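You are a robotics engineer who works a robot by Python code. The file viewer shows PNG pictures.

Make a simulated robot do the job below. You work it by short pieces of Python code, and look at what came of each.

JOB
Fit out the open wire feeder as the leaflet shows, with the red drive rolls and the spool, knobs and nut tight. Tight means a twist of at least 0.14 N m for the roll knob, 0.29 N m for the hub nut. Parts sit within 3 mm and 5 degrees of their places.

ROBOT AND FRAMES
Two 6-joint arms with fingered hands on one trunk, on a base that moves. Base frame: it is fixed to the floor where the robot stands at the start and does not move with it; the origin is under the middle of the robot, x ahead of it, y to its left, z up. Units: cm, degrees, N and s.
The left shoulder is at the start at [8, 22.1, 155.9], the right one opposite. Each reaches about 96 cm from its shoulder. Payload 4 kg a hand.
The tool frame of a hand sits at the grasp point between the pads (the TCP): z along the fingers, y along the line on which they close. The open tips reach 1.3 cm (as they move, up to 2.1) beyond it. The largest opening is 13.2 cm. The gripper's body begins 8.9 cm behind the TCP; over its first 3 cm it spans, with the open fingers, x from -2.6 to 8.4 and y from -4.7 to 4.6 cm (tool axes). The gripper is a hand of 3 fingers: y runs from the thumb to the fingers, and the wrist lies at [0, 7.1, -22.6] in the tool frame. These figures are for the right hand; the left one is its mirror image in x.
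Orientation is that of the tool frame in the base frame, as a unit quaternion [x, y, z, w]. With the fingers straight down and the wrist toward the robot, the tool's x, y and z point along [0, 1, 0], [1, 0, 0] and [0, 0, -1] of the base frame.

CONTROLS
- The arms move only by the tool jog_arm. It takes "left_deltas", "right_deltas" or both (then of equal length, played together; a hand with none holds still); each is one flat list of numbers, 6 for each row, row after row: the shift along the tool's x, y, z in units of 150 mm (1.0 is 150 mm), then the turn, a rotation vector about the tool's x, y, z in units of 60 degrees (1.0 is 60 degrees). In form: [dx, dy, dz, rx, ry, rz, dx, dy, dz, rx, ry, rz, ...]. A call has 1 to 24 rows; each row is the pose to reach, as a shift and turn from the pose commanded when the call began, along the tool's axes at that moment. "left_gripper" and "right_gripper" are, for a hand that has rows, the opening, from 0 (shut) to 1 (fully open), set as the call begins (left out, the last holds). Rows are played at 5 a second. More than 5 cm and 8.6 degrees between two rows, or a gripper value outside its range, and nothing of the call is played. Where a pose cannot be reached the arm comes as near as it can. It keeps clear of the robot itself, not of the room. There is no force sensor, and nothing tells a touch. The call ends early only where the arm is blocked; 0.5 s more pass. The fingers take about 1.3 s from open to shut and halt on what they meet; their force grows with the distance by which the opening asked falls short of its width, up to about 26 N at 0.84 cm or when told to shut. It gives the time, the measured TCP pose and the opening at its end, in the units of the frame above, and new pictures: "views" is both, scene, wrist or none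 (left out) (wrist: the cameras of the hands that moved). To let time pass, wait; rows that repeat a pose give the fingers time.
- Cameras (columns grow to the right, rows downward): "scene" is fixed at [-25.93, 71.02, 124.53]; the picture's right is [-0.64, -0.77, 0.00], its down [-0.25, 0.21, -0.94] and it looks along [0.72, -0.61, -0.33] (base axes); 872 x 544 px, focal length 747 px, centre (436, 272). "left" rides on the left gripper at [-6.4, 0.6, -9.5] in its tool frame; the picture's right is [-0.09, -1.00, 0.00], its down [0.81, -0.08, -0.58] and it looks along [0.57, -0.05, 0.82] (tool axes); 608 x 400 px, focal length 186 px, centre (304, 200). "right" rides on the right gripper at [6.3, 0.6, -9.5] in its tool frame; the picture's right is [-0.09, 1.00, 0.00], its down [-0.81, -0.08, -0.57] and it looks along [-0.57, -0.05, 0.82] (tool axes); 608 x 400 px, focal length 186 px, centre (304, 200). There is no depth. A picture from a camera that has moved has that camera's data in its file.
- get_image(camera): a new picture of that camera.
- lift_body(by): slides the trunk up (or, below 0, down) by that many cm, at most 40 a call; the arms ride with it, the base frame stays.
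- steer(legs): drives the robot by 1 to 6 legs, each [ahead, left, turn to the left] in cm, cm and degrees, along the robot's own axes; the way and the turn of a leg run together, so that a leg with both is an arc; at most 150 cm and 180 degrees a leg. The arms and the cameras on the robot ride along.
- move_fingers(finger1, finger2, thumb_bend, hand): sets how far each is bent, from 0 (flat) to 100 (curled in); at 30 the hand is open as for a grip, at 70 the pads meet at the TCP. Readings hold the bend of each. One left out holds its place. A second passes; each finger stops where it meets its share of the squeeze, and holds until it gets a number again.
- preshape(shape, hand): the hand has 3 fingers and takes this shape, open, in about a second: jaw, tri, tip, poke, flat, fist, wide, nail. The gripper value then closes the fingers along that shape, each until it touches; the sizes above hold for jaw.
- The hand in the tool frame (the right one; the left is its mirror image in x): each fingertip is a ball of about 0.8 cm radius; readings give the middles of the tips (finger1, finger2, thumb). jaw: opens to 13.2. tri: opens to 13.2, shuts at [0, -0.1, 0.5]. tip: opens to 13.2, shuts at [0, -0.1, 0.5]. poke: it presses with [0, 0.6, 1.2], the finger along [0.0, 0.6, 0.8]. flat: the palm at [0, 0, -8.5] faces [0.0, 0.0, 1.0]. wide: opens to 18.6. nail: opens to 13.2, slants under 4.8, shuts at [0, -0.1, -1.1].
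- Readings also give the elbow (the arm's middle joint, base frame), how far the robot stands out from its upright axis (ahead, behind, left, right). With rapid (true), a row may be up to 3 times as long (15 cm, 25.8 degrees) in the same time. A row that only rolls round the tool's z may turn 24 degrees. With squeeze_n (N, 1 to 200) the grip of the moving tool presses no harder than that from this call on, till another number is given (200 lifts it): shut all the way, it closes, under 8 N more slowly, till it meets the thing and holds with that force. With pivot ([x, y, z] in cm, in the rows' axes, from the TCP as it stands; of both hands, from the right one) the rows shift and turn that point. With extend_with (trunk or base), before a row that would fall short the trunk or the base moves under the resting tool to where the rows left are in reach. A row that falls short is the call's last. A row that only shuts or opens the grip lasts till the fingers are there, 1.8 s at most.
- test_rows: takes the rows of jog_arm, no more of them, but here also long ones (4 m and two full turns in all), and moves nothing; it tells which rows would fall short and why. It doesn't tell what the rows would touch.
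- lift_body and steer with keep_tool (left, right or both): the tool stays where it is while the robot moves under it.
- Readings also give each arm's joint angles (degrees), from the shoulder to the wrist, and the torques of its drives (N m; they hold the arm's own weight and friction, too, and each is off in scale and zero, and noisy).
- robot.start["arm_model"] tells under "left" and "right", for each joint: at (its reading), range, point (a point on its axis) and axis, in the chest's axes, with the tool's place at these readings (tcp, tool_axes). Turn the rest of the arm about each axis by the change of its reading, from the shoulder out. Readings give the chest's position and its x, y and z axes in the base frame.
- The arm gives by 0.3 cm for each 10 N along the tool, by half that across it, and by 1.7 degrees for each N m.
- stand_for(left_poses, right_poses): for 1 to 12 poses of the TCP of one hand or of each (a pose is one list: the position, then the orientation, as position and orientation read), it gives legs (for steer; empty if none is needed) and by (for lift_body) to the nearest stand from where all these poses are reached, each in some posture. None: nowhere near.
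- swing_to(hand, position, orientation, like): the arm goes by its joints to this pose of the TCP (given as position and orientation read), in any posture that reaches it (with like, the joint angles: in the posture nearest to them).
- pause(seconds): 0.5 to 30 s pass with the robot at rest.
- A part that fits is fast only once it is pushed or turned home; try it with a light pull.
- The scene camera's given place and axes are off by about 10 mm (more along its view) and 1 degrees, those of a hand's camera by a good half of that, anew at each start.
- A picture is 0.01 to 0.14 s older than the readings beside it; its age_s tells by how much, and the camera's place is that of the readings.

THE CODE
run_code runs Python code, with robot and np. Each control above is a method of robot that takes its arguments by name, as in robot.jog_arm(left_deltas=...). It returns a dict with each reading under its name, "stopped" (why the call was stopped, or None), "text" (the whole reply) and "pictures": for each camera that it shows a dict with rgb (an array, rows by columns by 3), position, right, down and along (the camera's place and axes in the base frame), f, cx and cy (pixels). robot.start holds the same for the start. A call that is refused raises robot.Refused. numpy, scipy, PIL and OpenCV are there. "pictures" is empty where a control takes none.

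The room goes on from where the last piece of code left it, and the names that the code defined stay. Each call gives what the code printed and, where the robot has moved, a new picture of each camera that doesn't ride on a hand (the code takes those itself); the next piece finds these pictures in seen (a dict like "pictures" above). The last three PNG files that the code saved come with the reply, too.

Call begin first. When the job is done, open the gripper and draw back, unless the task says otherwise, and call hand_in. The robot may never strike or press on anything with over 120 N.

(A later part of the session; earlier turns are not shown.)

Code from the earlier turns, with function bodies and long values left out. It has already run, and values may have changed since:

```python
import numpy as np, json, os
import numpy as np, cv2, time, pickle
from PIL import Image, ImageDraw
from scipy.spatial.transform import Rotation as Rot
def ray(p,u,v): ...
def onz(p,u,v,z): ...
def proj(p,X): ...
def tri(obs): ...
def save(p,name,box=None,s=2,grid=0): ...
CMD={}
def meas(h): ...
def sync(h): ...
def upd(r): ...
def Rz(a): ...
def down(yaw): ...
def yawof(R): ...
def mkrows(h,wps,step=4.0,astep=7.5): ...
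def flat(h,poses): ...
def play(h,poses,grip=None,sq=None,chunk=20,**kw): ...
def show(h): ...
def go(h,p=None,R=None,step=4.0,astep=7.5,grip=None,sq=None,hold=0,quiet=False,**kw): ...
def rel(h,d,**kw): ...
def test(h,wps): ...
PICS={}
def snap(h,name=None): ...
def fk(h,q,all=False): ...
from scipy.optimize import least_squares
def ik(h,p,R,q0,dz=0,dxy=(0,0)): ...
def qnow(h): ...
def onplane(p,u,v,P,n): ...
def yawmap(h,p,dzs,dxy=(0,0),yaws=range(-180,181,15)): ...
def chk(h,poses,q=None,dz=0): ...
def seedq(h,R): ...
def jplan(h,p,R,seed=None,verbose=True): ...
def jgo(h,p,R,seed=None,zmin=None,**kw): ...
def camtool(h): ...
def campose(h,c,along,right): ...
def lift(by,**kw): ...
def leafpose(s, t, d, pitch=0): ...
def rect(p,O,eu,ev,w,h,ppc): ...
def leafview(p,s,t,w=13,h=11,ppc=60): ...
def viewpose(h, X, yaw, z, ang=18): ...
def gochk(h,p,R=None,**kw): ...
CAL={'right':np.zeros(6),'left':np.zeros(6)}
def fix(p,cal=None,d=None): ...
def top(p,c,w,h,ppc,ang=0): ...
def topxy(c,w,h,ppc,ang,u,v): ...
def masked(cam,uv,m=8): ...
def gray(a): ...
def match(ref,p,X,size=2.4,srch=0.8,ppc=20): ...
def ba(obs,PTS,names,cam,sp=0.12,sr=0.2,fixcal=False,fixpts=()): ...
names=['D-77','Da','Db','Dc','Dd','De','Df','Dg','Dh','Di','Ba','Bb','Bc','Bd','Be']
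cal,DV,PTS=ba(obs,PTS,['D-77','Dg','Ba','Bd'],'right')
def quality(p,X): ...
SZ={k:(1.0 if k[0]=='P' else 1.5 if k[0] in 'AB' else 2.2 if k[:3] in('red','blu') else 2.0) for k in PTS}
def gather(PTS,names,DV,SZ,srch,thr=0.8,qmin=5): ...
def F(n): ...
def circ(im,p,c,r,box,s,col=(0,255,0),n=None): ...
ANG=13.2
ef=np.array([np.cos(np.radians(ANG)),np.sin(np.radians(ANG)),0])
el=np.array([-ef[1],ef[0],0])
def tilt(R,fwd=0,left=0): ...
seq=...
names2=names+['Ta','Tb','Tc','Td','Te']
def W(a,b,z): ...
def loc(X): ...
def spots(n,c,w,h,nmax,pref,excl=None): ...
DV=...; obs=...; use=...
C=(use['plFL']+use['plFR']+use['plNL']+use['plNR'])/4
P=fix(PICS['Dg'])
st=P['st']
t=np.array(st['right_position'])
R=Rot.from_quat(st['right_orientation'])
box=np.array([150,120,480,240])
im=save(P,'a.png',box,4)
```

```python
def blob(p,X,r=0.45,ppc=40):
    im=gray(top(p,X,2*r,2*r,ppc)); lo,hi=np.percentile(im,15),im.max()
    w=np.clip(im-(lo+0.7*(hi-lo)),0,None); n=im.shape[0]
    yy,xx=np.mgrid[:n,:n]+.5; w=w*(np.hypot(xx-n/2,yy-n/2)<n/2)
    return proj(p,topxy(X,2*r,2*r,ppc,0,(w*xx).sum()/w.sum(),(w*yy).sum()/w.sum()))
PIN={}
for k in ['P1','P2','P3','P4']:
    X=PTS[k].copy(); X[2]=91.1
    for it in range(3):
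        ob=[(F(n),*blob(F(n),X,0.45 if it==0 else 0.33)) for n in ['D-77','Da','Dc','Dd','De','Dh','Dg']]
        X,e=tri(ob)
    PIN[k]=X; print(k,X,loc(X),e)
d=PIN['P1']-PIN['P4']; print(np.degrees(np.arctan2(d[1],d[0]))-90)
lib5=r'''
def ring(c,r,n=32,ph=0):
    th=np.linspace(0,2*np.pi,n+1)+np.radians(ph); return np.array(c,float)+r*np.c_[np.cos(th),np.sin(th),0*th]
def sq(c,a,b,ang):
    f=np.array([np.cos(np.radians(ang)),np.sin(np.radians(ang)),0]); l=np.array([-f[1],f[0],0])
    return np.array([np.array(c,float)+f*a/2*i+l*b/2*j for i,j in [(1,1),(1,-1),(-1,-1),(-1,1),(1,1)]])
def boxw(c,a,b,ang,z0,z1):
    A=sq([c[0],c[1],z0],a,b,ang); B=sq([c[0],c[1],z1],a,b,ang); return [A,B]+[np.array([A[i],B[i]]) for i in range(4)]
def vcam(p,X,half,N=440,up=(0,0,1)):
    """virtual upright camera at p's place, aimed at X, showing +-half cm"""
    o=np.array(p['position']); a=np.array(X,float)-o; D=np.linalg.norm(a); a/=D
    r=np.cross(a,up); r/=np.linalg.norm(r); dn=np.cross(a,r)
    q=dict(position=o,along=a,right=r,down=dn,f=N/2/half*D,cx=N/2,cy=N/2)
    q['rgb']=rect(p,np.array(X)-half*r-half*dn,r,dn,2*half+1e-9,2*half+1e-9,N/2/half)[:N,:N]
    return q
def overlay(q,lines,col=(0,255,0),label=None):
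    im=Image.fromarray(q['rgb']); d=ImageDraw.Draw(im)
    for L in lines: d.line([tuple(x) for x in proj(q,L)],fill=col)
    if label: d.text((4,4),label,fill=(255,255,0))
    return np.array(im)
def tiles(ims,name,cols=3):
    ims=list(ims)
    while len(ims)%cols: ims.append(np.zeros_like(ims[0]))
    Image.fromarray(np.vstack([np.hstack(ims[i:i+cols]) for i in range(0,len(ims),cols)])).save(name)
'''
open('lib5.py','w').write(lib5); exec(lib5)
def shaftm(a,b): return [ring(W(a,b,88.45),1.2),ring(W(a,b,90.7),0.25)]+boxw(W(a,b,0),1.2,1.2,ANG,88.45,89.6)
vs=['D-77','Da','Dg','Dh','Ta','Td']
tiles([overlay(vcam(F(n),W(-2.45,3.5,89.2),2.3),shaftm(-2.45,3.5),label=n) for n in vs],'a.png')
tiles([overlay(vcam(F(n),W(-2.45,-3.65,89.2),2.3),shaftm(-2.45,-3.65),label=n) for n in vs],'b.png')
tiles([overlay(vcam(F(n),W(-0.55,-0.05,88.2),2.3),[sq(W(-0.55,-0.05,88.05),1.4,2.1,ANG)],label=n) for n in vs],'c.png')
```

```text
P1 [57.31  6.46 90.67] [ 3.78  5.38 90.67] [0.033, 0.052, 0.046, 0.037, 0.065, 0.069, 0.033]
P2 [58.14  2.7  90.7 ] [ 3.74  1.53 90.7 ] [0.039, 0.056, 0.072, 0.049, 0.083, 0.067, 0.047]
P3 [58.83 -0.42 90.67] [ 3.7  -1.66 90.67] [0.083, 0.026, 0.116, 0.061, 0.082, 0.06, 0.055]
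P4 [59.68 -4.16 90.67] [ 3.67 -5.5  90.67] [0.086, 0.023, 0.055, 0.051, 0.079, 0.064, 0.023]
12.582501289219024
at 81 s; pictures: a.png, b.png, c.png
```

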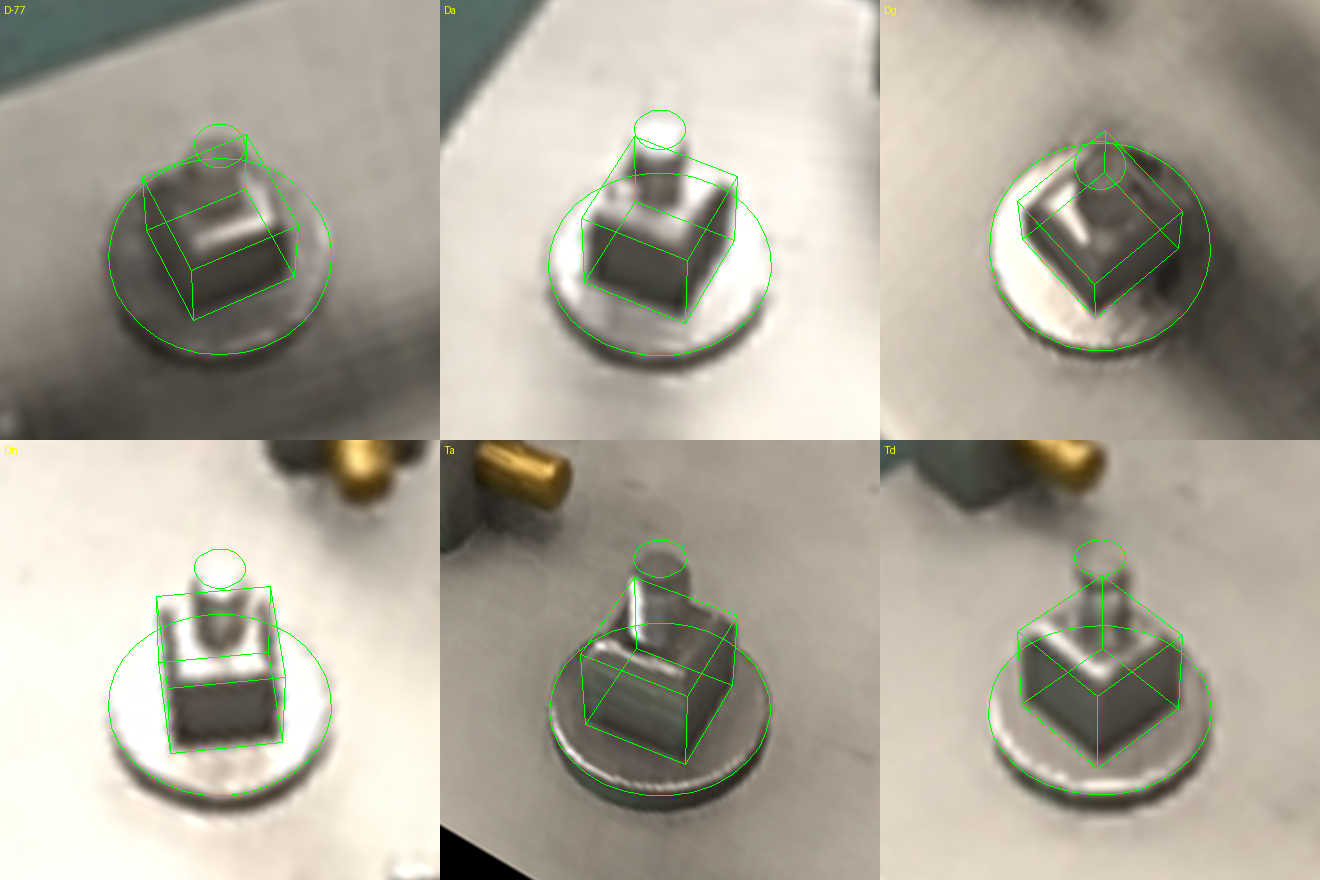

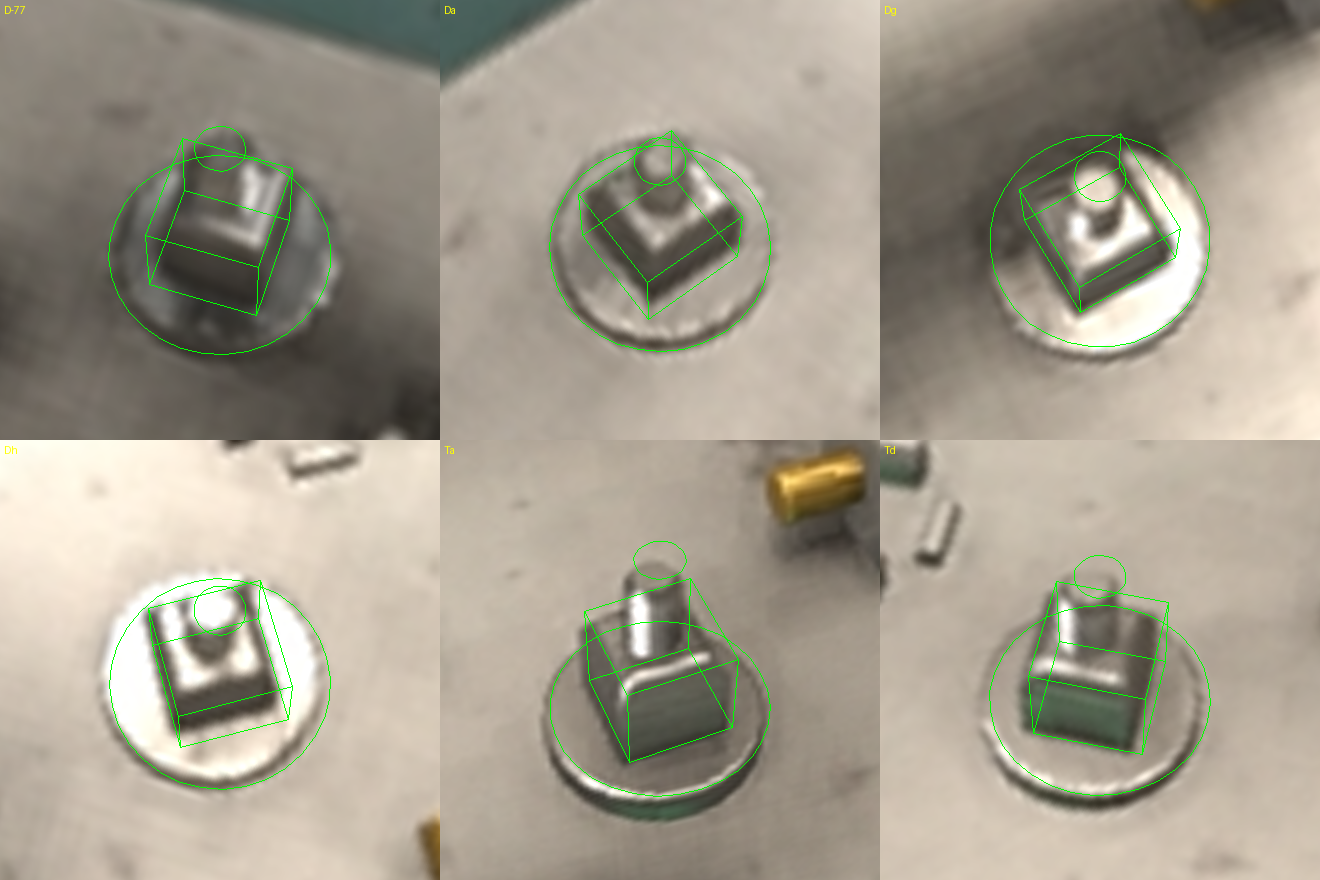

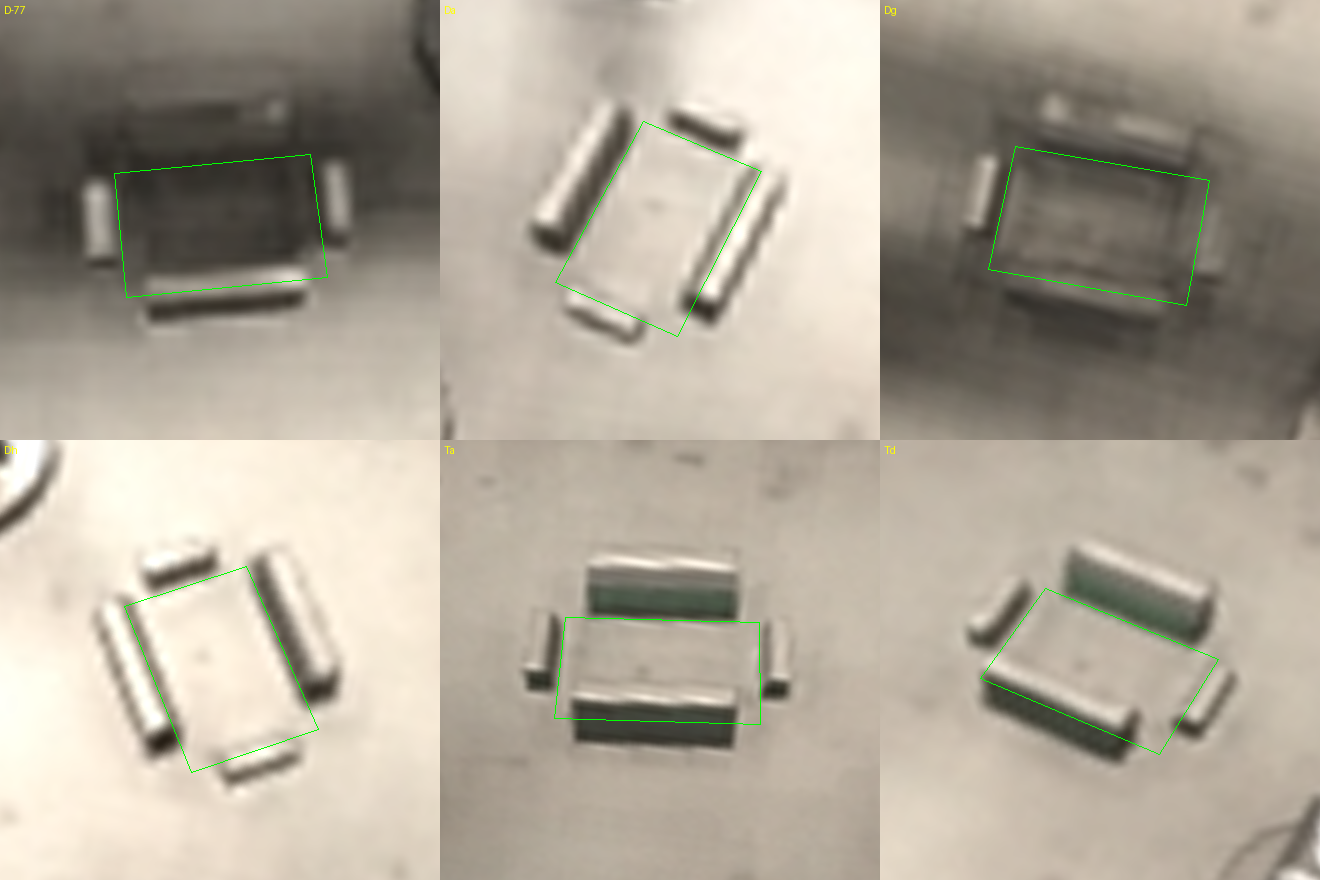

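```python
SH={'L':W(-2.45,3.5,88.45),'R':W(-2.49,-3.57,88.45)}; POCK=W(-0.55,-0.04,88.05)
print(SH,POCK)
ANG=12.8; ef=np.array([np.cos(np.radians(ANG)),np.sin(np.radians(ANG)),0]); el=np.array([-ef[1],ef[0],0])
BRS,e=tri([(F('Ba'),437/2,74/2),(F('Bd'),719/2,432/2),(F('Te'),682/2,347/2),(F('Td'),172/2,88/2)]); print(BRS,e)
BRS=onz(F('Ba'),437/2,74/2,85.4); print(BRS)
tiles([overlay(vcam(F(n),BRS-[0,0,1.2],2.8),[],label=n) for n in ['Ba','Bb','Bd','Be','Te','Td','Ta','Dg','De']],'a.png')
K1=onz(F('Ba'),483/2,210/2,84.7); K2=onz(F('Ba'),926/2,20/2,84.7); print(K1,K2)
tiles([overlay(vcam(F(n),K1-[0,0,1.],2.4),[],label=n) for n in ['Ba','Bb','Bd','Te','Ta','De']],'b.png')
tiles([overlay(vcam(F(n),use['red1']-[0,0,.5],3),[],label=n) for n in ['Ba','Bc','Bd','Be','Dg','De']],'c.png')
```

```text
{'L': array([51.67,  3.21, 88.45]), 'R': array([53.24, -3.68, 88.45])} [54.32  0.2  88.05]
[ 68.31 -19.45  85.43] [0.05, 0.099, 0.022, 0.082]
[ 68.35 -19.4   85.4 ]
[ 64.39 -20.4   84.7 ] [ 71.65 -34.79  84.7 ]
at 81 s; pictures: a.png, b.png, c.png
```

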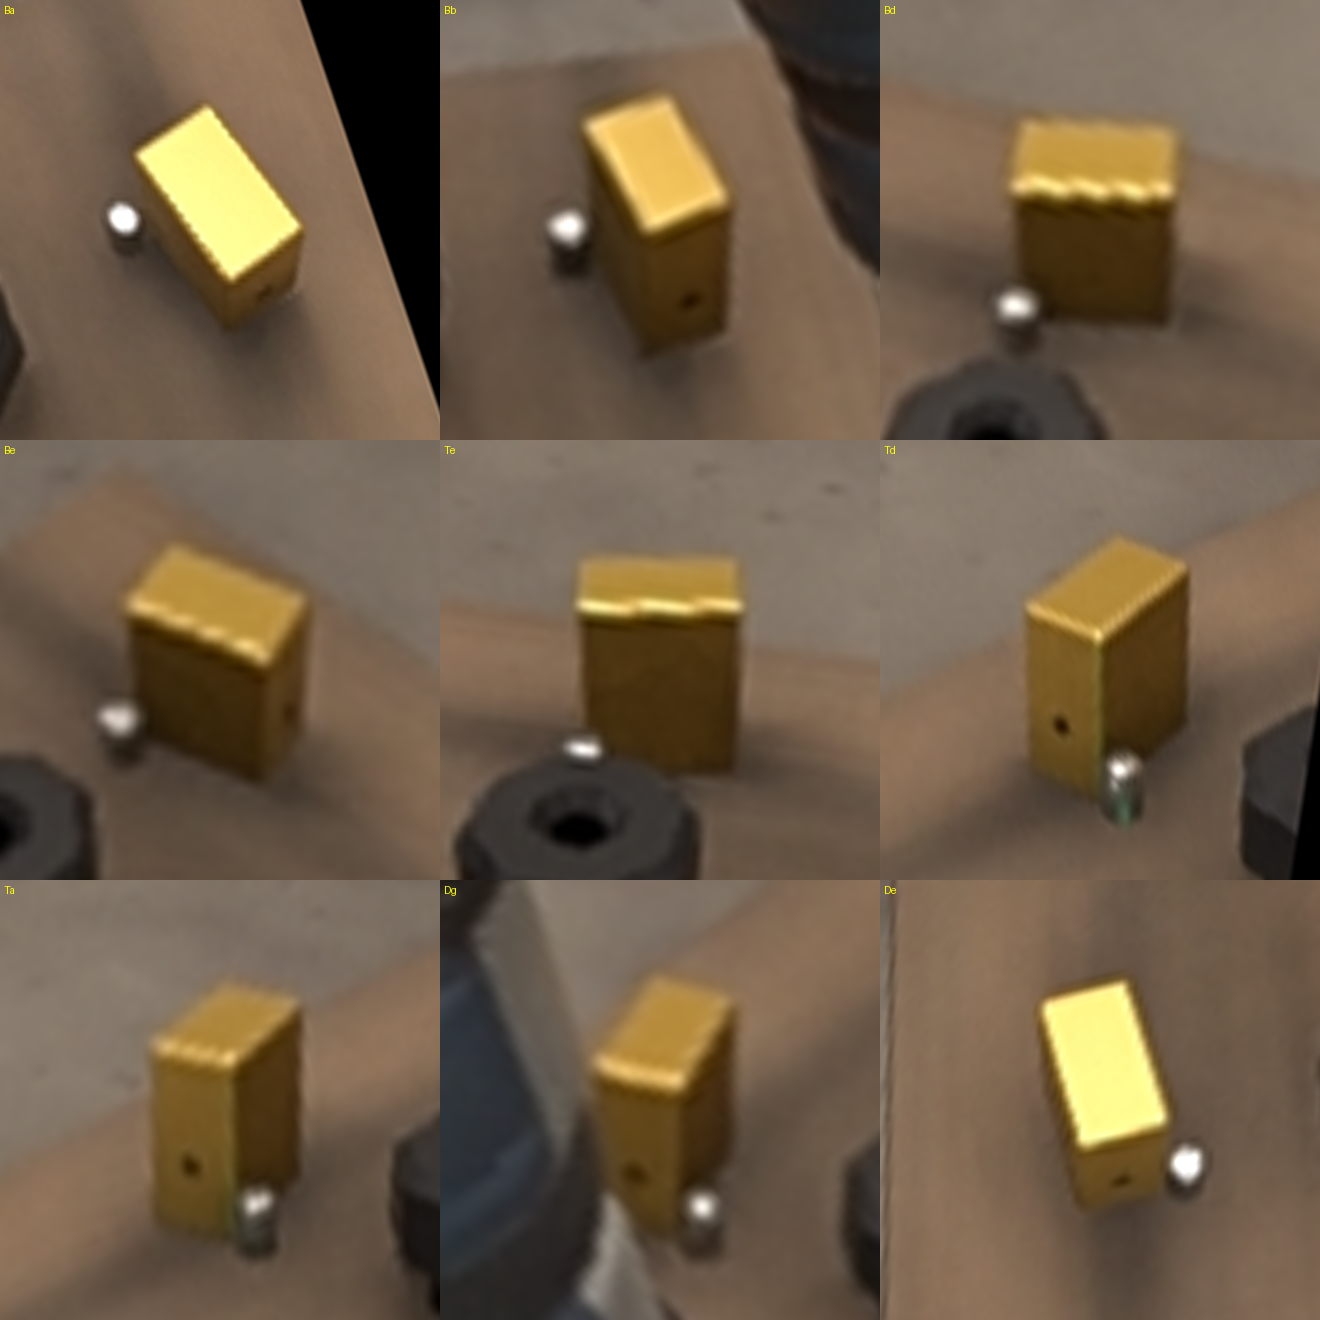

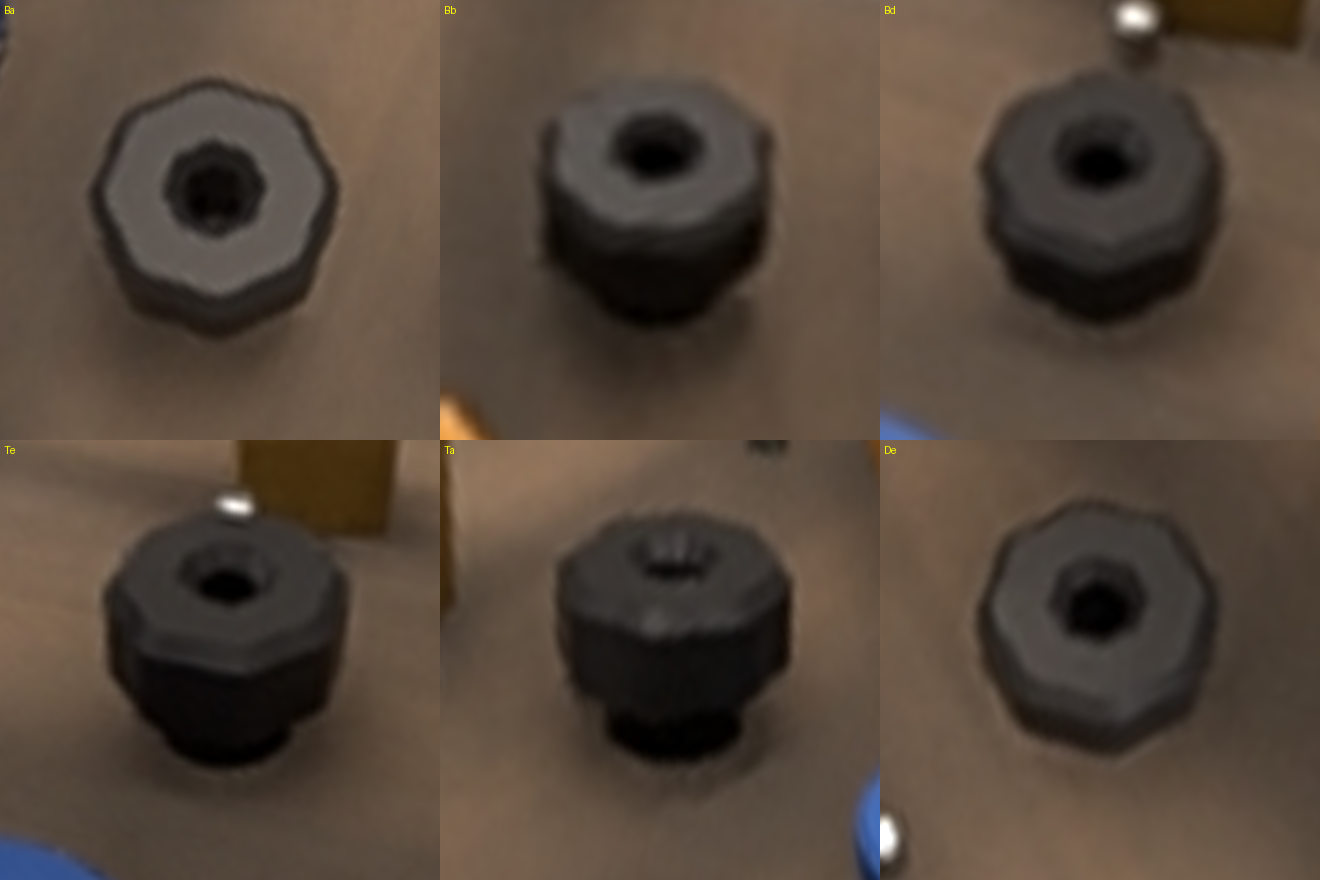

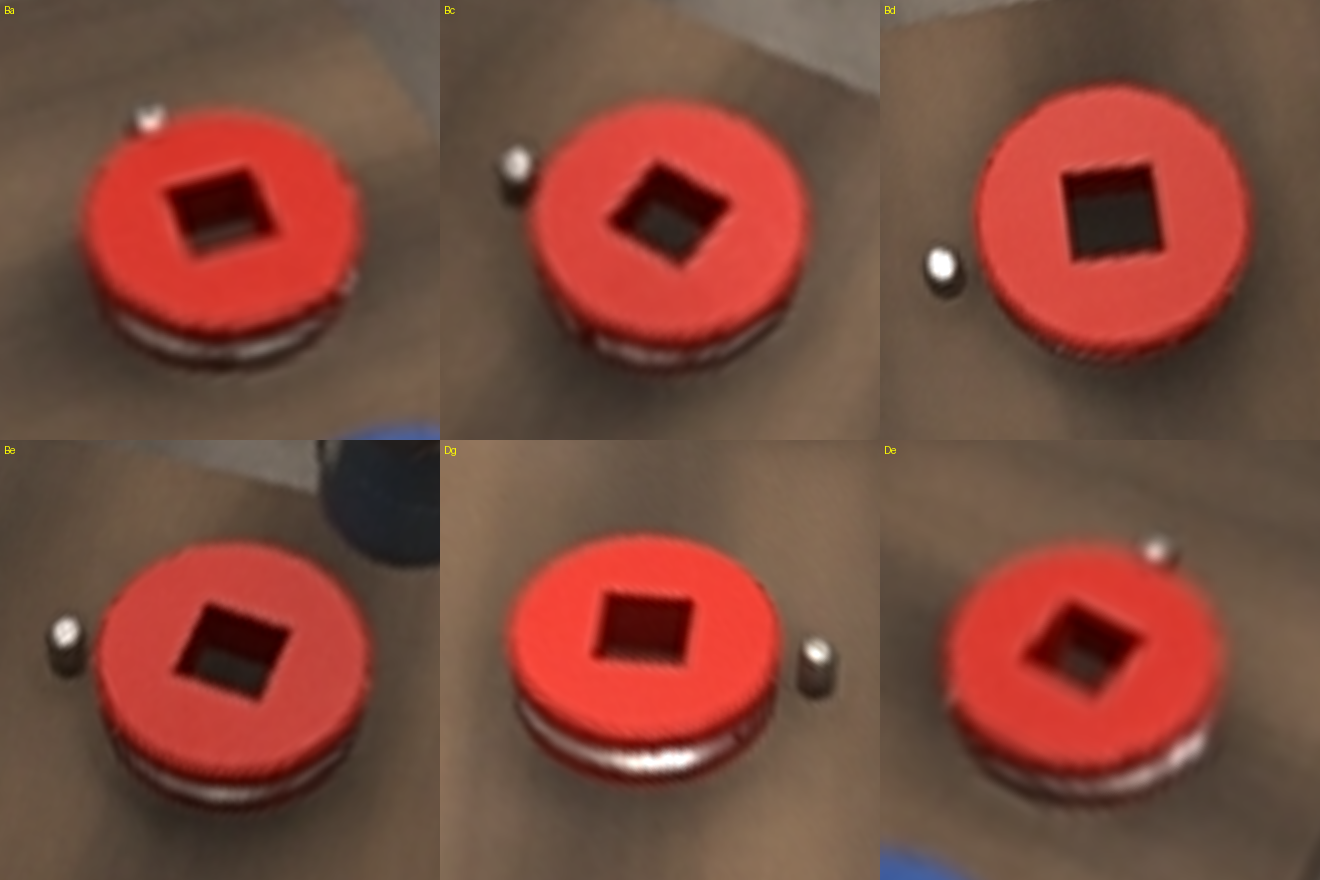

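```python
gochk('right',(60,-24,95),down(110))
def grip(h,g,sq=None,n=1,quiet=False):
    r=play(h,[CMD[h]]*n,grip=g,sq=sq)
    if not quiet: print(h,'g',round(g,3),'w',r[h+'_gripper_width'],'bend',r[h+'_bend'],'tips',r[h+'_fingertips'])
    return r
def shape(h,s):
    r=upd(robot.preshape(shape=s,hand=h)); print(s,r[h+'_gripper_width'],r[h+'_bend'],r[h+'_fingertips']); return r
ims=[]
for s in ['jaw','tri','tip','nail']:
    shape('right',s)
    for g in (0.45,0.28,0.1,0.0):
        grip('right',g)
        if g in (0.28,0.1): ims.append(np.array(save(snap('right','sh_%s_%g'%(s,g)),'t.png',(180,80,440,330),1.35)))
os.remove('t.png')
tiles(ims,'a.png',4)
```

```text
right t 82.5 pos [ 59.87 -24.36  95.06] yaw 109.9 err [-0.13 -0.36  0.06] rot [-0.21 -0.15 -0.08] w 13.19 q [-5.2, 17.5, 0.0, 77.9, -38.9, -84.6, -104.7]
jaw 13.19 [30.0, 30.0, 30.0] [[1.18, 7.38, 0.47], [-1.21, 7.47, 0.51], [0.02, -7.48, 0.42]]
right g 0.45 w 5.84 bend [52.0, 52.0, 52.0] tips [[1.24, 3.66, 0.57], [-1.2, 3.7, 0.49], [0.02, -3.8, 0.39]]
right g 0.28 w 3.38 bend [60.0, 60.0, 60.0] tips [[1.23, 2.45, 0.47], [-1.13, 2.48, 0.58], [-0.03, -2.35, 0.27]]
right g 0.1 w 1.36 bend [67.0, 67.0, 66.0] tips [[1.23, 1.35, 0.56], [-1.19, 1.41, 0.52], [-0.05, -1.49, 0.41]]
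right g 0.0 w 0.02 bend [73.0, 73.0, 72.0] tips [[1.16, 0.25, 0.28], [-1.22, 0.11, 0.33], [0.0, -0.07, 0.11]]
tri 13.13 [35.0, 35.0, 31.0] [[1.15, 6.51, 0.91], [-1.23, 6.45, 0.85], [0.03, -6.71, 0.64]]
right g 0.45 w 5.91 bend [52.0, 52.0, 52.0] tips [[1.27, 3.77, 0.52], [-1.21, 3.76, 0.48], [0.0, -3.85, 0.35]]
right g 0.28 w 3.61 bend [59.0, 59.0, 59.0] tips [[1.23, 2.59, 0.51], [-1.17, 2.56, 0.53], [0.07, -2.57, 0.35]]
right g 0.1 w 1.34 bend [66.0, 66.0, 66.0] tips [[1.17, 1.43, 0.44], [-1.11, 1.38, 0.49], [0.0, -1.54, 0.39]]
right g 0.0 w 0.0 bend [73.0, 73.0, 74.0] tips [[1.26, 0.09, 0.3], [-1.31, 0.06, 0.35], [-0.02, -0.16, 0.09]]
tip 13.04 [36.0, 36.0, 30.0] [[1.25, 6.33, 0.8], [-1.22, 6.32, 0.91], [0.0, -7.07, 0.62]]
right g 0.45 w 5.9 bend [52.0, 52.0, 52.0] tips [[1.18, 3.63, 0.43], [-1.18, 3.75, 0.55], [-0.06, -3.9, 0.39]]
right g 0.28 w 3.67 bend [59.0, 59.0, 59.0] tips [[1.18, 2.62, 0.5], [-1.22, 2.54, 0.51], [0.0, -2.72, 0.36]]
right g 0.1 w 1.25 bend [66.0, 66.0, 66.0] tips [[1.16, 1.36, 0.53], [-1.18, 1.41, 0.51], [0.01, -1.54, 0.38]]
right g 0.0 w 0.0 bend [73.0, 73.0, 74.0] tips [[1.21, 0.1, 0.37], [-1.19, 0.09, 0.27], [0.0, 0.05, -0.01]]
nail 13.2 [33.0, 33.0, 30.0] [[1.21, 6.93, 0.85], [-1.13, 6.88, 0.78], [0.02, -7.07, 0.56]]
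right g 0.45 w 6.0 bend [54.0, 54.0, 48.0] tips [[1.11, 3.6, -0.27], [-1.25, 3.67, -0.27], [0.03, -3.7, -0.4]]
right g 0.28 w 3.63 bend [64.0, 64.0, 48.0] tips [[1.19, 2.56, -1.17], [-1.21, 2.63, -1.16], [0.01, -2.54, -1.28]]
right g 0.1 w 1.38 bend [71.0, 71.0, 52.0] tips [[1.17, 1.57, -1.15], [-1.18, 1.56, -1.1], [-0.05, -1.6, -1.17]]
right g 0.0 w 0.0 bend [78.0, 78.0, 63.0] tips [[1.15, 0.29, -1.25], [-1.16, 0.17, -1.38], [-0.04, -0.12, -1.61]]
at 111 s; pictures: scene, a.png
```

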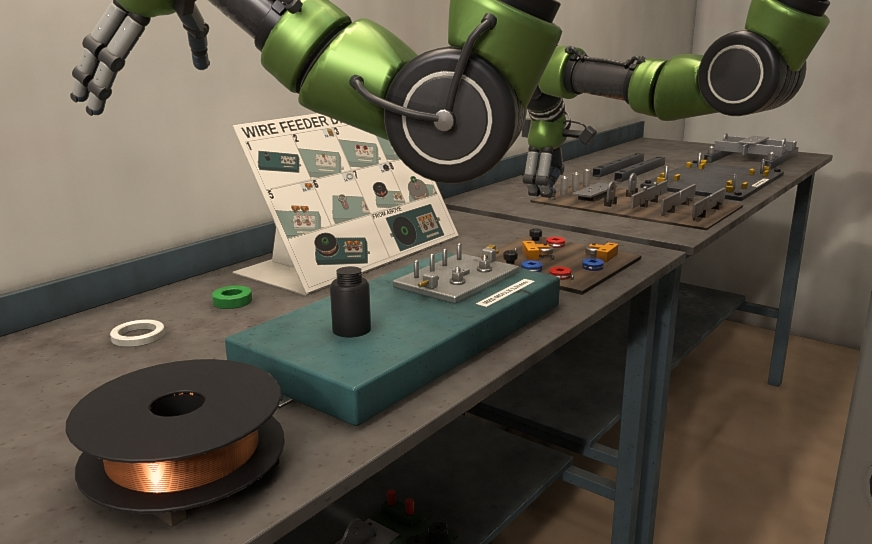

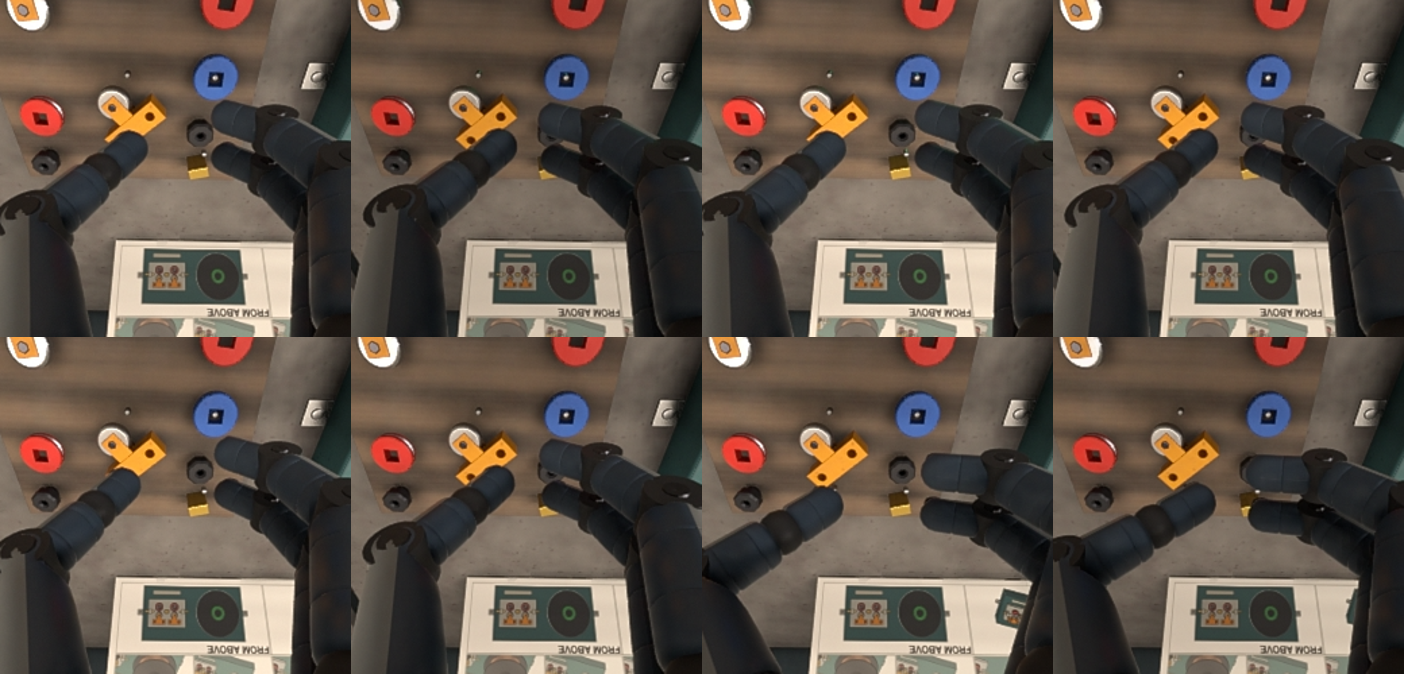

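```python
shape('right','jaw')
def gridtop(p,c,w,h,ppc,lines=(),tick=1):
    im=Image.fromarray(top(p,c,w,h,ppc,0)); d=ImageDraw.Draw(im)
    f=lambda X:((c[1]-X[1]+w/2)*ppc,(c[0]-X[0]+h/2)*ppc)
    for y in range(int(np.ceil(c[1]-w/2)),int(np.floor(c[1]+w/2))+1):
        if y%tick==0: u=f((0,y))[0]; d.line([(u,0),(u,8)],fill=(0,255,255)); d.text((u+2,6),str(y),fill=(0,255,255))
    for x in range(int(np.ceil(c[0]-h/2)),int(np.floor(c[0]+h/2))+1):
        if x%tick==0: v=f((x,0))[1]; d.line([(0,v),(8,v)],fill=(0,255,255)); d.text((10,v-5),str(x),fill=(0,255,255))
    for L in lines: d.line([f(X) for X in L],fill=(0,255,0))
    return np.array(im)
def fitrect(p,c,r=2.0,ppc=50,maskf=None):
    im=top(p,c,2*r,2*r,ppc).astype(int); m=maskf(im).astype(np.uint8)
    n,lab,st,ce=cv2.connectedComponentsWithStats(m); k=1+np.argmax(st[1:,4])
    pts=np.argwhere(lab==k)[:,::-1].astype(np.float32)+.5
    (u,v),(a,b),th=cv2.minAreaRect(pts)
    return topxy(c,2*r,2*r,ppc,0,u,v),a/ppc,b/ppc,(-90-th)%180
for n in ['Ba','De','Bb']:
    print(n,fitrect(F(n),BRS,maskf=lambda im:(im[...,0]>215)&(im[...,1]>150)&(im[...,2]<190)&(im[...,0]-im[...,2]>60)))
save(gridtop(F('Ba'),np.array([62,-28,84.8]),26,24,40),'a.png',s=1)
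```

```text
jaw 13.08 [32.0, 32.0, 30.0] [[1.22, 7.01, 0.69], [-1.24, 6.93, 0.7], [-0.04, -7.05, 0.58]]
Ba (array([ 68.33, -19.43,  85.4 ]), 1.0733126831054687, 1.9140742492675782, 26.565048217773438)
De (array([ 68.32, -19.42,  85.4 ]), 1.0643682861328125, 1.9319625854492188, 26.565048217773438)
Bb (array([ 68.32, -19.52,  85.4 ]), 1.055424041748047, 1.8872413635253906, 26.565048217773438)
at 114 s; pictures: scene, a.png
```

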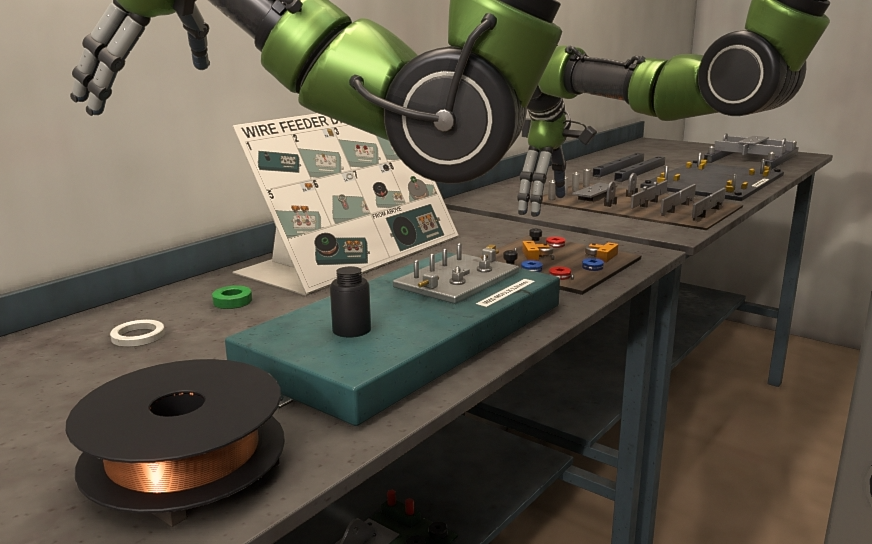

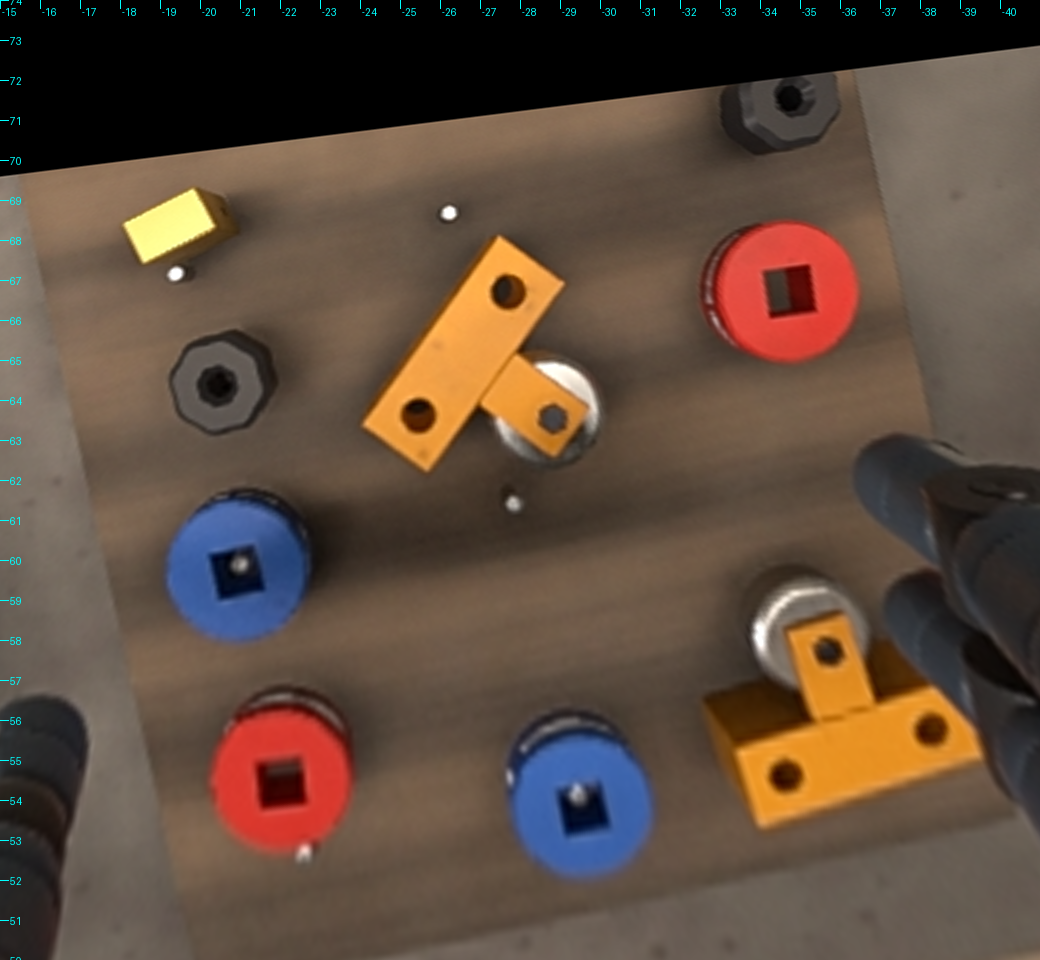

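```python
BRS=np.array([68.33,-19.44,85.4])
for z in (85.4,89,95): print(ik('right',(68.33,-19.44,z),down(117),qnow('right')))
lift(-4)
gochk('right',(68.33,-19.44,90),down(117),grip=3.4/13.2)
def blockpos():
    p=fix(snap('right')); return fitrect(p,BRS,maskf=lambda im:(im[...,0]>150)&(im[...,1]>110)&(im[...,0]-im[...,2]>70))
save(snap('right'),'r.png')
for i in range(2):
    upd(robot.pause(seconds=1)); show('right')
for d in ([.2,0,0],[.2,0,0],[-.2,0,0],[-.2,0,0],[0,.2,0],[0,.2,0],[0,-.2,0],[0,-.2,0]):
    rel('right',d); print('   cmd',CMD['right'][0],blockpos())
```

```text
(array([ -8.57,  46.1 ,   0.  ,  12.11, -48.61, -53.32, -79.81]), np.float64(0.8726152714336943))
(array([ -8.73,  39.64,   0.  ,  31.13, -42.79, -63.73, -91.  ]), np.float64(7.344803617487645e-14))
(array([  -8.72,   33.89,    0.  ,   51.91,  -39.07,  -75.11, -101.51]), np.float64(1.0698769358263836e-13))
[0.22, 0.12, 148.98] [-74.1, 9.9]
right t 116.8 pos [ 68.54 -19.16  89.99] yaw 116.7 err [ 0.21  0.28 -0.01] rot [ 0.03 -0.11 -0.29] w 5.79 q [-9.3, 34.0, 0.0, 50.0, -39.7, -74.0, -99.5]
right t 118.3 pos [ 68.63 -19.05  90.01] yaw 116.7 err [0.3  0.39 0.01] rot [ 0.05 -0.22 -0.29] w 3.42 q [-9.2, 34.0, 0.0, 49.8, -39.7, -73.8, -99.4]
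right t 119.3 pos [ 68.63 -19.04  90.01] yaw 116.7 err [0.3  0.4  0.01] rot [ 0.05 -0.22 -0.29] w 3.43 q [-9.2, 34.0, 0.0, 49.8, -39.7, -73.8, -99.4]
right t 119.9 pos [ 68.68 -19.04  90.02] yaw 116.7 err [0.15 0.4  0.02] rot [ 0.05 -0.22 -0.29] w 3.43 q [-9.2, 34.2, 0.0, 49.6, -39.7, -73.8, -99.4]
   cmd [ 68.53 -19.44  90.  ] (array([ 67.5 , -18.86,  85.4 ]), 0.1609968948364258, 0.23255107879638673, 26.565048217773438)
right t 120.4 pos [ 68.8  -19.12  89.89] yaw 116.7 err [ 0.07  0.32 -0.11] rot [ 0.05 -0.22 -0.29] w 3.43 q [-9.1, 34.5, 0.0, 49.0, -39.7, -73.5, -99.3]
   cmd [ 68.73 -19.44  90.  ] (array([ 67.75, -19.65,  85.4 ]), 0.11627552986145019, 0.3309380340576172, 26.565048217773438)
right t 120.9 pos [ 68.69 -19.23  90.14] yaw 116.7 err [0.16 0.21 0.14] rot [ 0.05 -0.22 -0.29] w 3.43 q [-9.1, 34.2, 0.0, 49.7, -39.7, -73.7, -99.5]
   cmd [ 68.53 -19.44  90.  ] (array([ 67.4 , -18.96,  85.4 ]), 0.11384199142456054, 0.2656313133239746, 18.434951782226562)
right t 121.5 pos [ 68.56 -19.35  90.04] yaw 116.7 err [0.23 0.09 0.04] rot [ 0.05 -0.22 -0.29] w 3.43 q [-9.0, 33.8, 0.0, 50.3, -39.6, -73.9, -99.8]
   cmd [ 68.33 -19.44  90.  ] (array([ 67.37, -19.03,  85.4 ]), 0.0804984474182129, 0.22360679626464844, 26.565048217773438)
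right t 122.3 pos [ 68.52 -19.18  90.03] yaw 116.7 err [0.19 0.06 0.03] rot [ 0.05 -0.22 -0.29] w 3.43 q [-9.2, 33.9, 0.0, 50.0, -39.7, -73.8, -99.5]
   cmd [ 68.33 -19.24  90.  ] (array([ 67.41, -18.94,  85.4 ]), 0.02, 0.06, 0.0)
right t 123.0 pos [ 68.46 -19.    89.92] yaw 116.7 err [ 0.13  0.04 -0.08] rot [ 0.05 -0.22 -0.29] w 3.43 q [-9.3, 34.0, 0.0, 49.9, -39.7, -73.9, -99.4]
Traceback (most recent call last):
  File "code28", line 12, in <module>
    rel('right',d); print('   cmd',CMD['right'][0],blockpos())
                                                   ~~~~~~~~^^
  File "code28", line 7, in blockpos
    p=fix(snap('right')); return fitrect(p,BRS,maskf=lambda im:(im[...,0]>150)&(im[...,1]>110)&(im[...,0]-im[...,2]>70))
                                 ~~~~~~~^^^^^^^^^^^^^^^^^^^^^^^^^^^^^^^^^^^^^^^^^^^^^^^^^^^^^^^^^^^^^^^^^^^^^^^^^^^^^^^^
  File "code27", line 14, in fitrect
    n,lab,st,ce=cv2.connectedComponentsWithStats(m); k=1+np.argmax(st[1:,4])
                                                         ~~~~~~~~~^^^^^^^^^^
ValueError: attempt to get argmax of an empty sequence
at 123 s; pictures: scene, r.png
```

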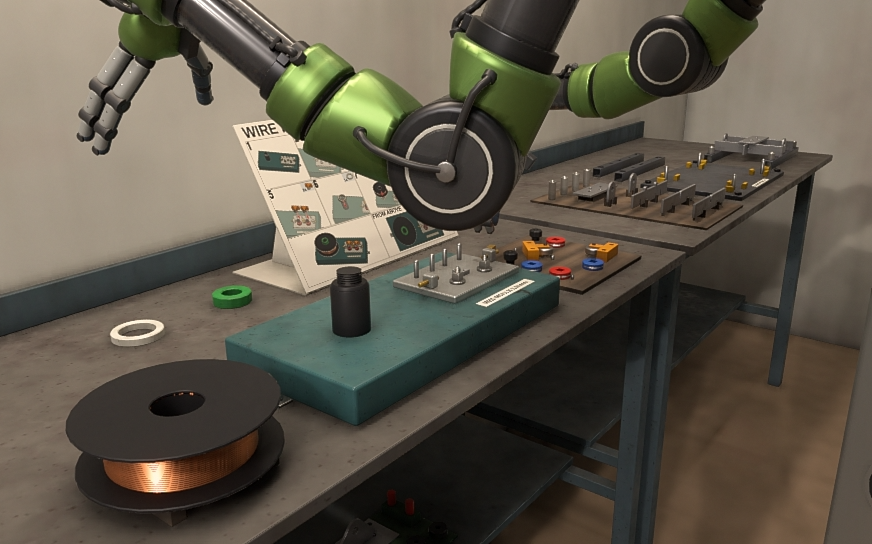

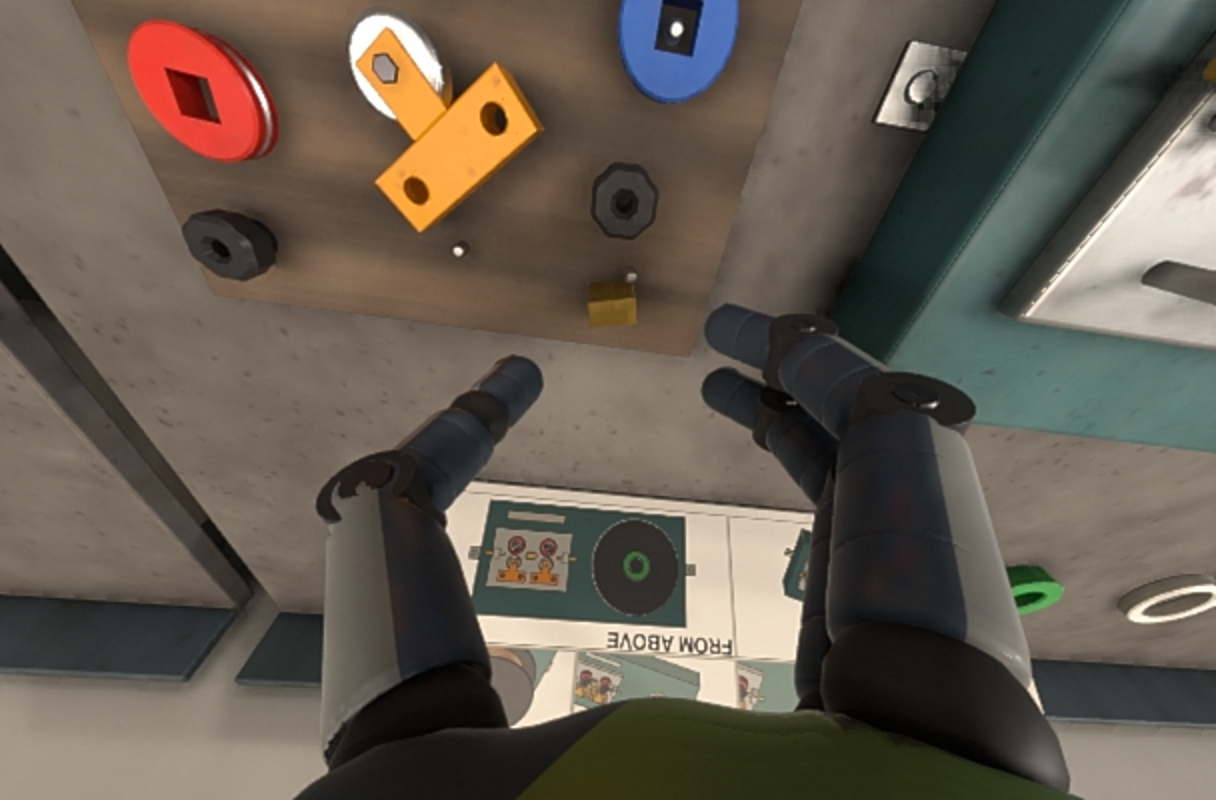

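```python
lib6=r'''
MAP={}   # name -> (X, [reference pictures], patch size)
def localize(p,keys=None,srch=0.45,thr=0.8,verbose=False):
    q=fix(p); ob=[]
    for k,(X,refs,sz) in MAP.items():
        if keys is not None and k not in keys: continue
        if quality(q,X)<5: continue
        d=X-q['position']; d/=np.linalg.norm(d)
        ref=max(refs,key=lambda r:d@(X-r['position'])/np.linalg.norm(X-r['position']))
        uv,sc=match(ref,q,X,sz,srch)
        if uv is not None and sc>thr: ob.append((k,X,uv))
    if len(ob)<2:
        q['n']=len(ob); q['tool']=(np.array(p['st'][p['cam']+'_position']),Rot.from_quat(p['st'][p['cam']+'_orientation'])); q['d']=np.zeros(6); return q
    Xs=np.array([o[1] for o in ob]); U=np.array([o[2] for o in ob])
    def f(d):
        r=(proj(fix(p,None,d),Xs)-U).ravel()/0.3
        return np.r_[np.sign(r)*np.sqrt(2*np.log1p(r**2/2)),d[:3]/0.08,d[3:]/0.12]
    d=least_squares(lambda d:np.r_[(proj(fix(p,None,d),Xs)-U).ravel()/0.5,d[:3]/0.08,d[3:]/0.12],np.zeros(6)).x
    d=least_squares(f,d).x; g=fix(p,None,d); h=p['cam']
    t=np.array(p['st'][h+'_position']); R=Rot.from_quat(p['st'][h+'_orientation']); Rd=Rot.from_rotvec(np.radians(d[3:]))
    g['tool']=(g['position']+Rd.apply(t-q['position']),Rd*R); g['n']=len(ob); g['d']=d
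    if verbose: print(d,[(o[0],e.round(1).tolist()) for o,e in zip(ob,proj(g,Xs)-U)])
    return g
def look(h,name=None,**kw):
    g=localize(snap(h),**kw)
    if name: PICS[name]=g
    return g
'''
open('lib6.py','w').write(lib6); exec(lib6)
for k,X in use.items():
    vs=[o[0] for o in obs if o[1]==k]
    if len(vs)>=3: MAP[k]=(X,[F(n) for n in vs],SZ.get(k,2.0))
print(list(MAP))
g=look('right',verbose=True); print(g['tool'][0],meas('right')[0],CMD['right'][0])
for d,hd in (([0,-.2,0],0),([0,-.2,0],0),([0,0,0],3),([.1,0,0],3),([-.1,0,0],3),([0,0,2],3),([0,0,-2],3),([0,0,0],5)):
    rel('right',d,hold=hd,quiet=True); g=look('right'); print(d,g['n'],'cam-cmd',g['tool'][0]-CMD['right'][0],'read-cmd',meas('right')[0]-CMD['right'][0])
```

```text
['labBR', 'plFL', 'plFR', 'plNR', 'plNL', 'red1', 'red2', 'A1', 'A2', 'B1', 'labBL', 'txt1', 'txt2', 'st1', 'st2', 'fb4']
[-0.01 -0.    0.06 -0.05 -0.   -0.1 ] [('red2', [-0.1, -0.1]), ('A1', [0.1, 0.2]), ('A2', [-0.1, -0.0])]
[ 68.46 -19.02  89.98] [ 68.46 -19.    89.92] [ 68.33 -19.04  90.  ]
[0, -0.2, 0] 3 cam-cmd [ 0.1   0.18 -0.02] read-cmd [0.06 0.17 0.01]
[0, -0.2, 0] 3 cam-cmd [0.28 0.17 0.22] read-cmd [0.22 0.11 0.14]
[0, 0, 0] 3 cam-cmd [0.29 0.17 0.21] read-cmd [0.22 0.11 0.14]
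[0.1, 0, 0] 3 cam-cmd [0.19 0.16 0.21] read-cmd [0.13 0.11 0.14]
[-0.1, 0, 0] 3 cam-cmd [0.15 0.3  0.08] read-cmd [0.06 0.31 0.07]
[0, 0, 2] 4 cam-cmd [ 0.13  0.16 -0.03] read-cmd [ 0.16  0.16 -0.14]
[0, 0, -2] 3 cam-cmd [ 0.15  0.   -0.14] read-cmd [ 0.   -0.04 -0.14]
[0, 0, 0] 3 cam-cmd [ 0.16  0.02 -0.14] read-cmd [ 0.01 -0.02 -0.14]
at 130 s; pictures: scene
```

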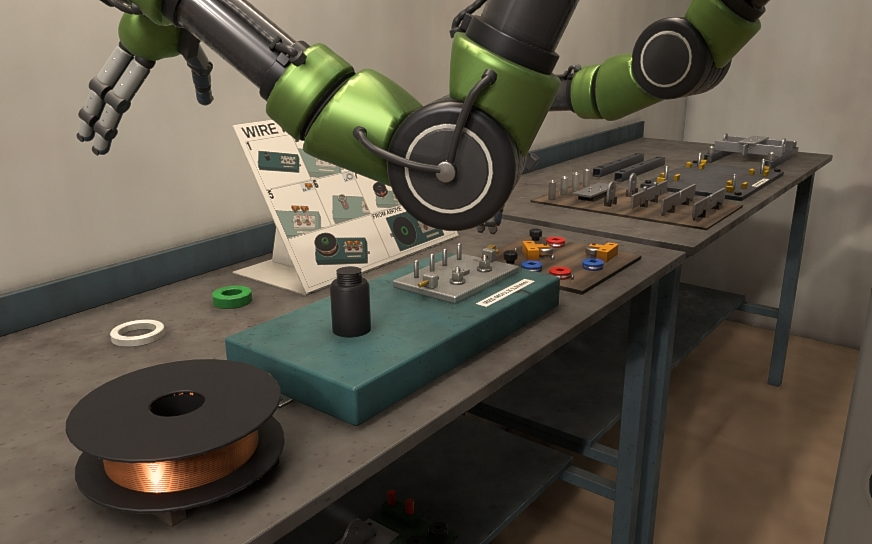

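```python
def wiggle(h,p,R,amp=0.5,n=8,dec=0.7,up=0):
    # decaying joint-space wiggle about the pose, to centre the joints in their friction band
    q,e=ik(h,p,R,qnow(h)); p0,R0_=fk(h,q); ps=[]
    dq=np.array([1.0,0.8,0,-1.6,1.2,1.2,1.2])*amp
    for i in range(n):
        a,b=fk(h,q+dq*(-dec)**i); ps.append((np.array(p)+a-p0,b*R0_.inv()*R))
    return ps+[(np.array(p,float),R)]
p0,Rg=CMD['right']
for d in ([1,1,1],[-1,-1,1],[1,-1,0],[-1,1,0]):
    go('right',p0+np.array(d),quiet=True)
    go('right',p0,quiet=True); g=look('right'); a=g['tool'][0]-p0
    play('right',wiggle('right',p0,Rg,0.5,9,0.75)); g=look('right'); print(d,'plain',a,'wiggled',g['tool'][0]-p0,np.degrees((g['tool'][1]*Rg.inv()).as_rotvec()))
```

```text
[1, 1, 1] plain [ 0.04 -0.04  0.05] wiggled [ 0.3   0.15 -0.  ] [ 0.13 -0.02 -0.05]
[-1, -1, 1] plain [0.22 0.14 0.21] wiggled [0.2  0.04 0.03] [-0.02  0.09 -0.04]
[1, -1, 0] plain [0.31 0.07 0.16] wiggled [0.23 0.1  0.07] [-0.15  0.08  0.05]
[-1, 1, 0] plain [0.31 0.06 0.07] wiggled [ 0.16 -0.03  0.03] [-0.03 -0.07 -0.13]
at 145 s; pictures: scene
```

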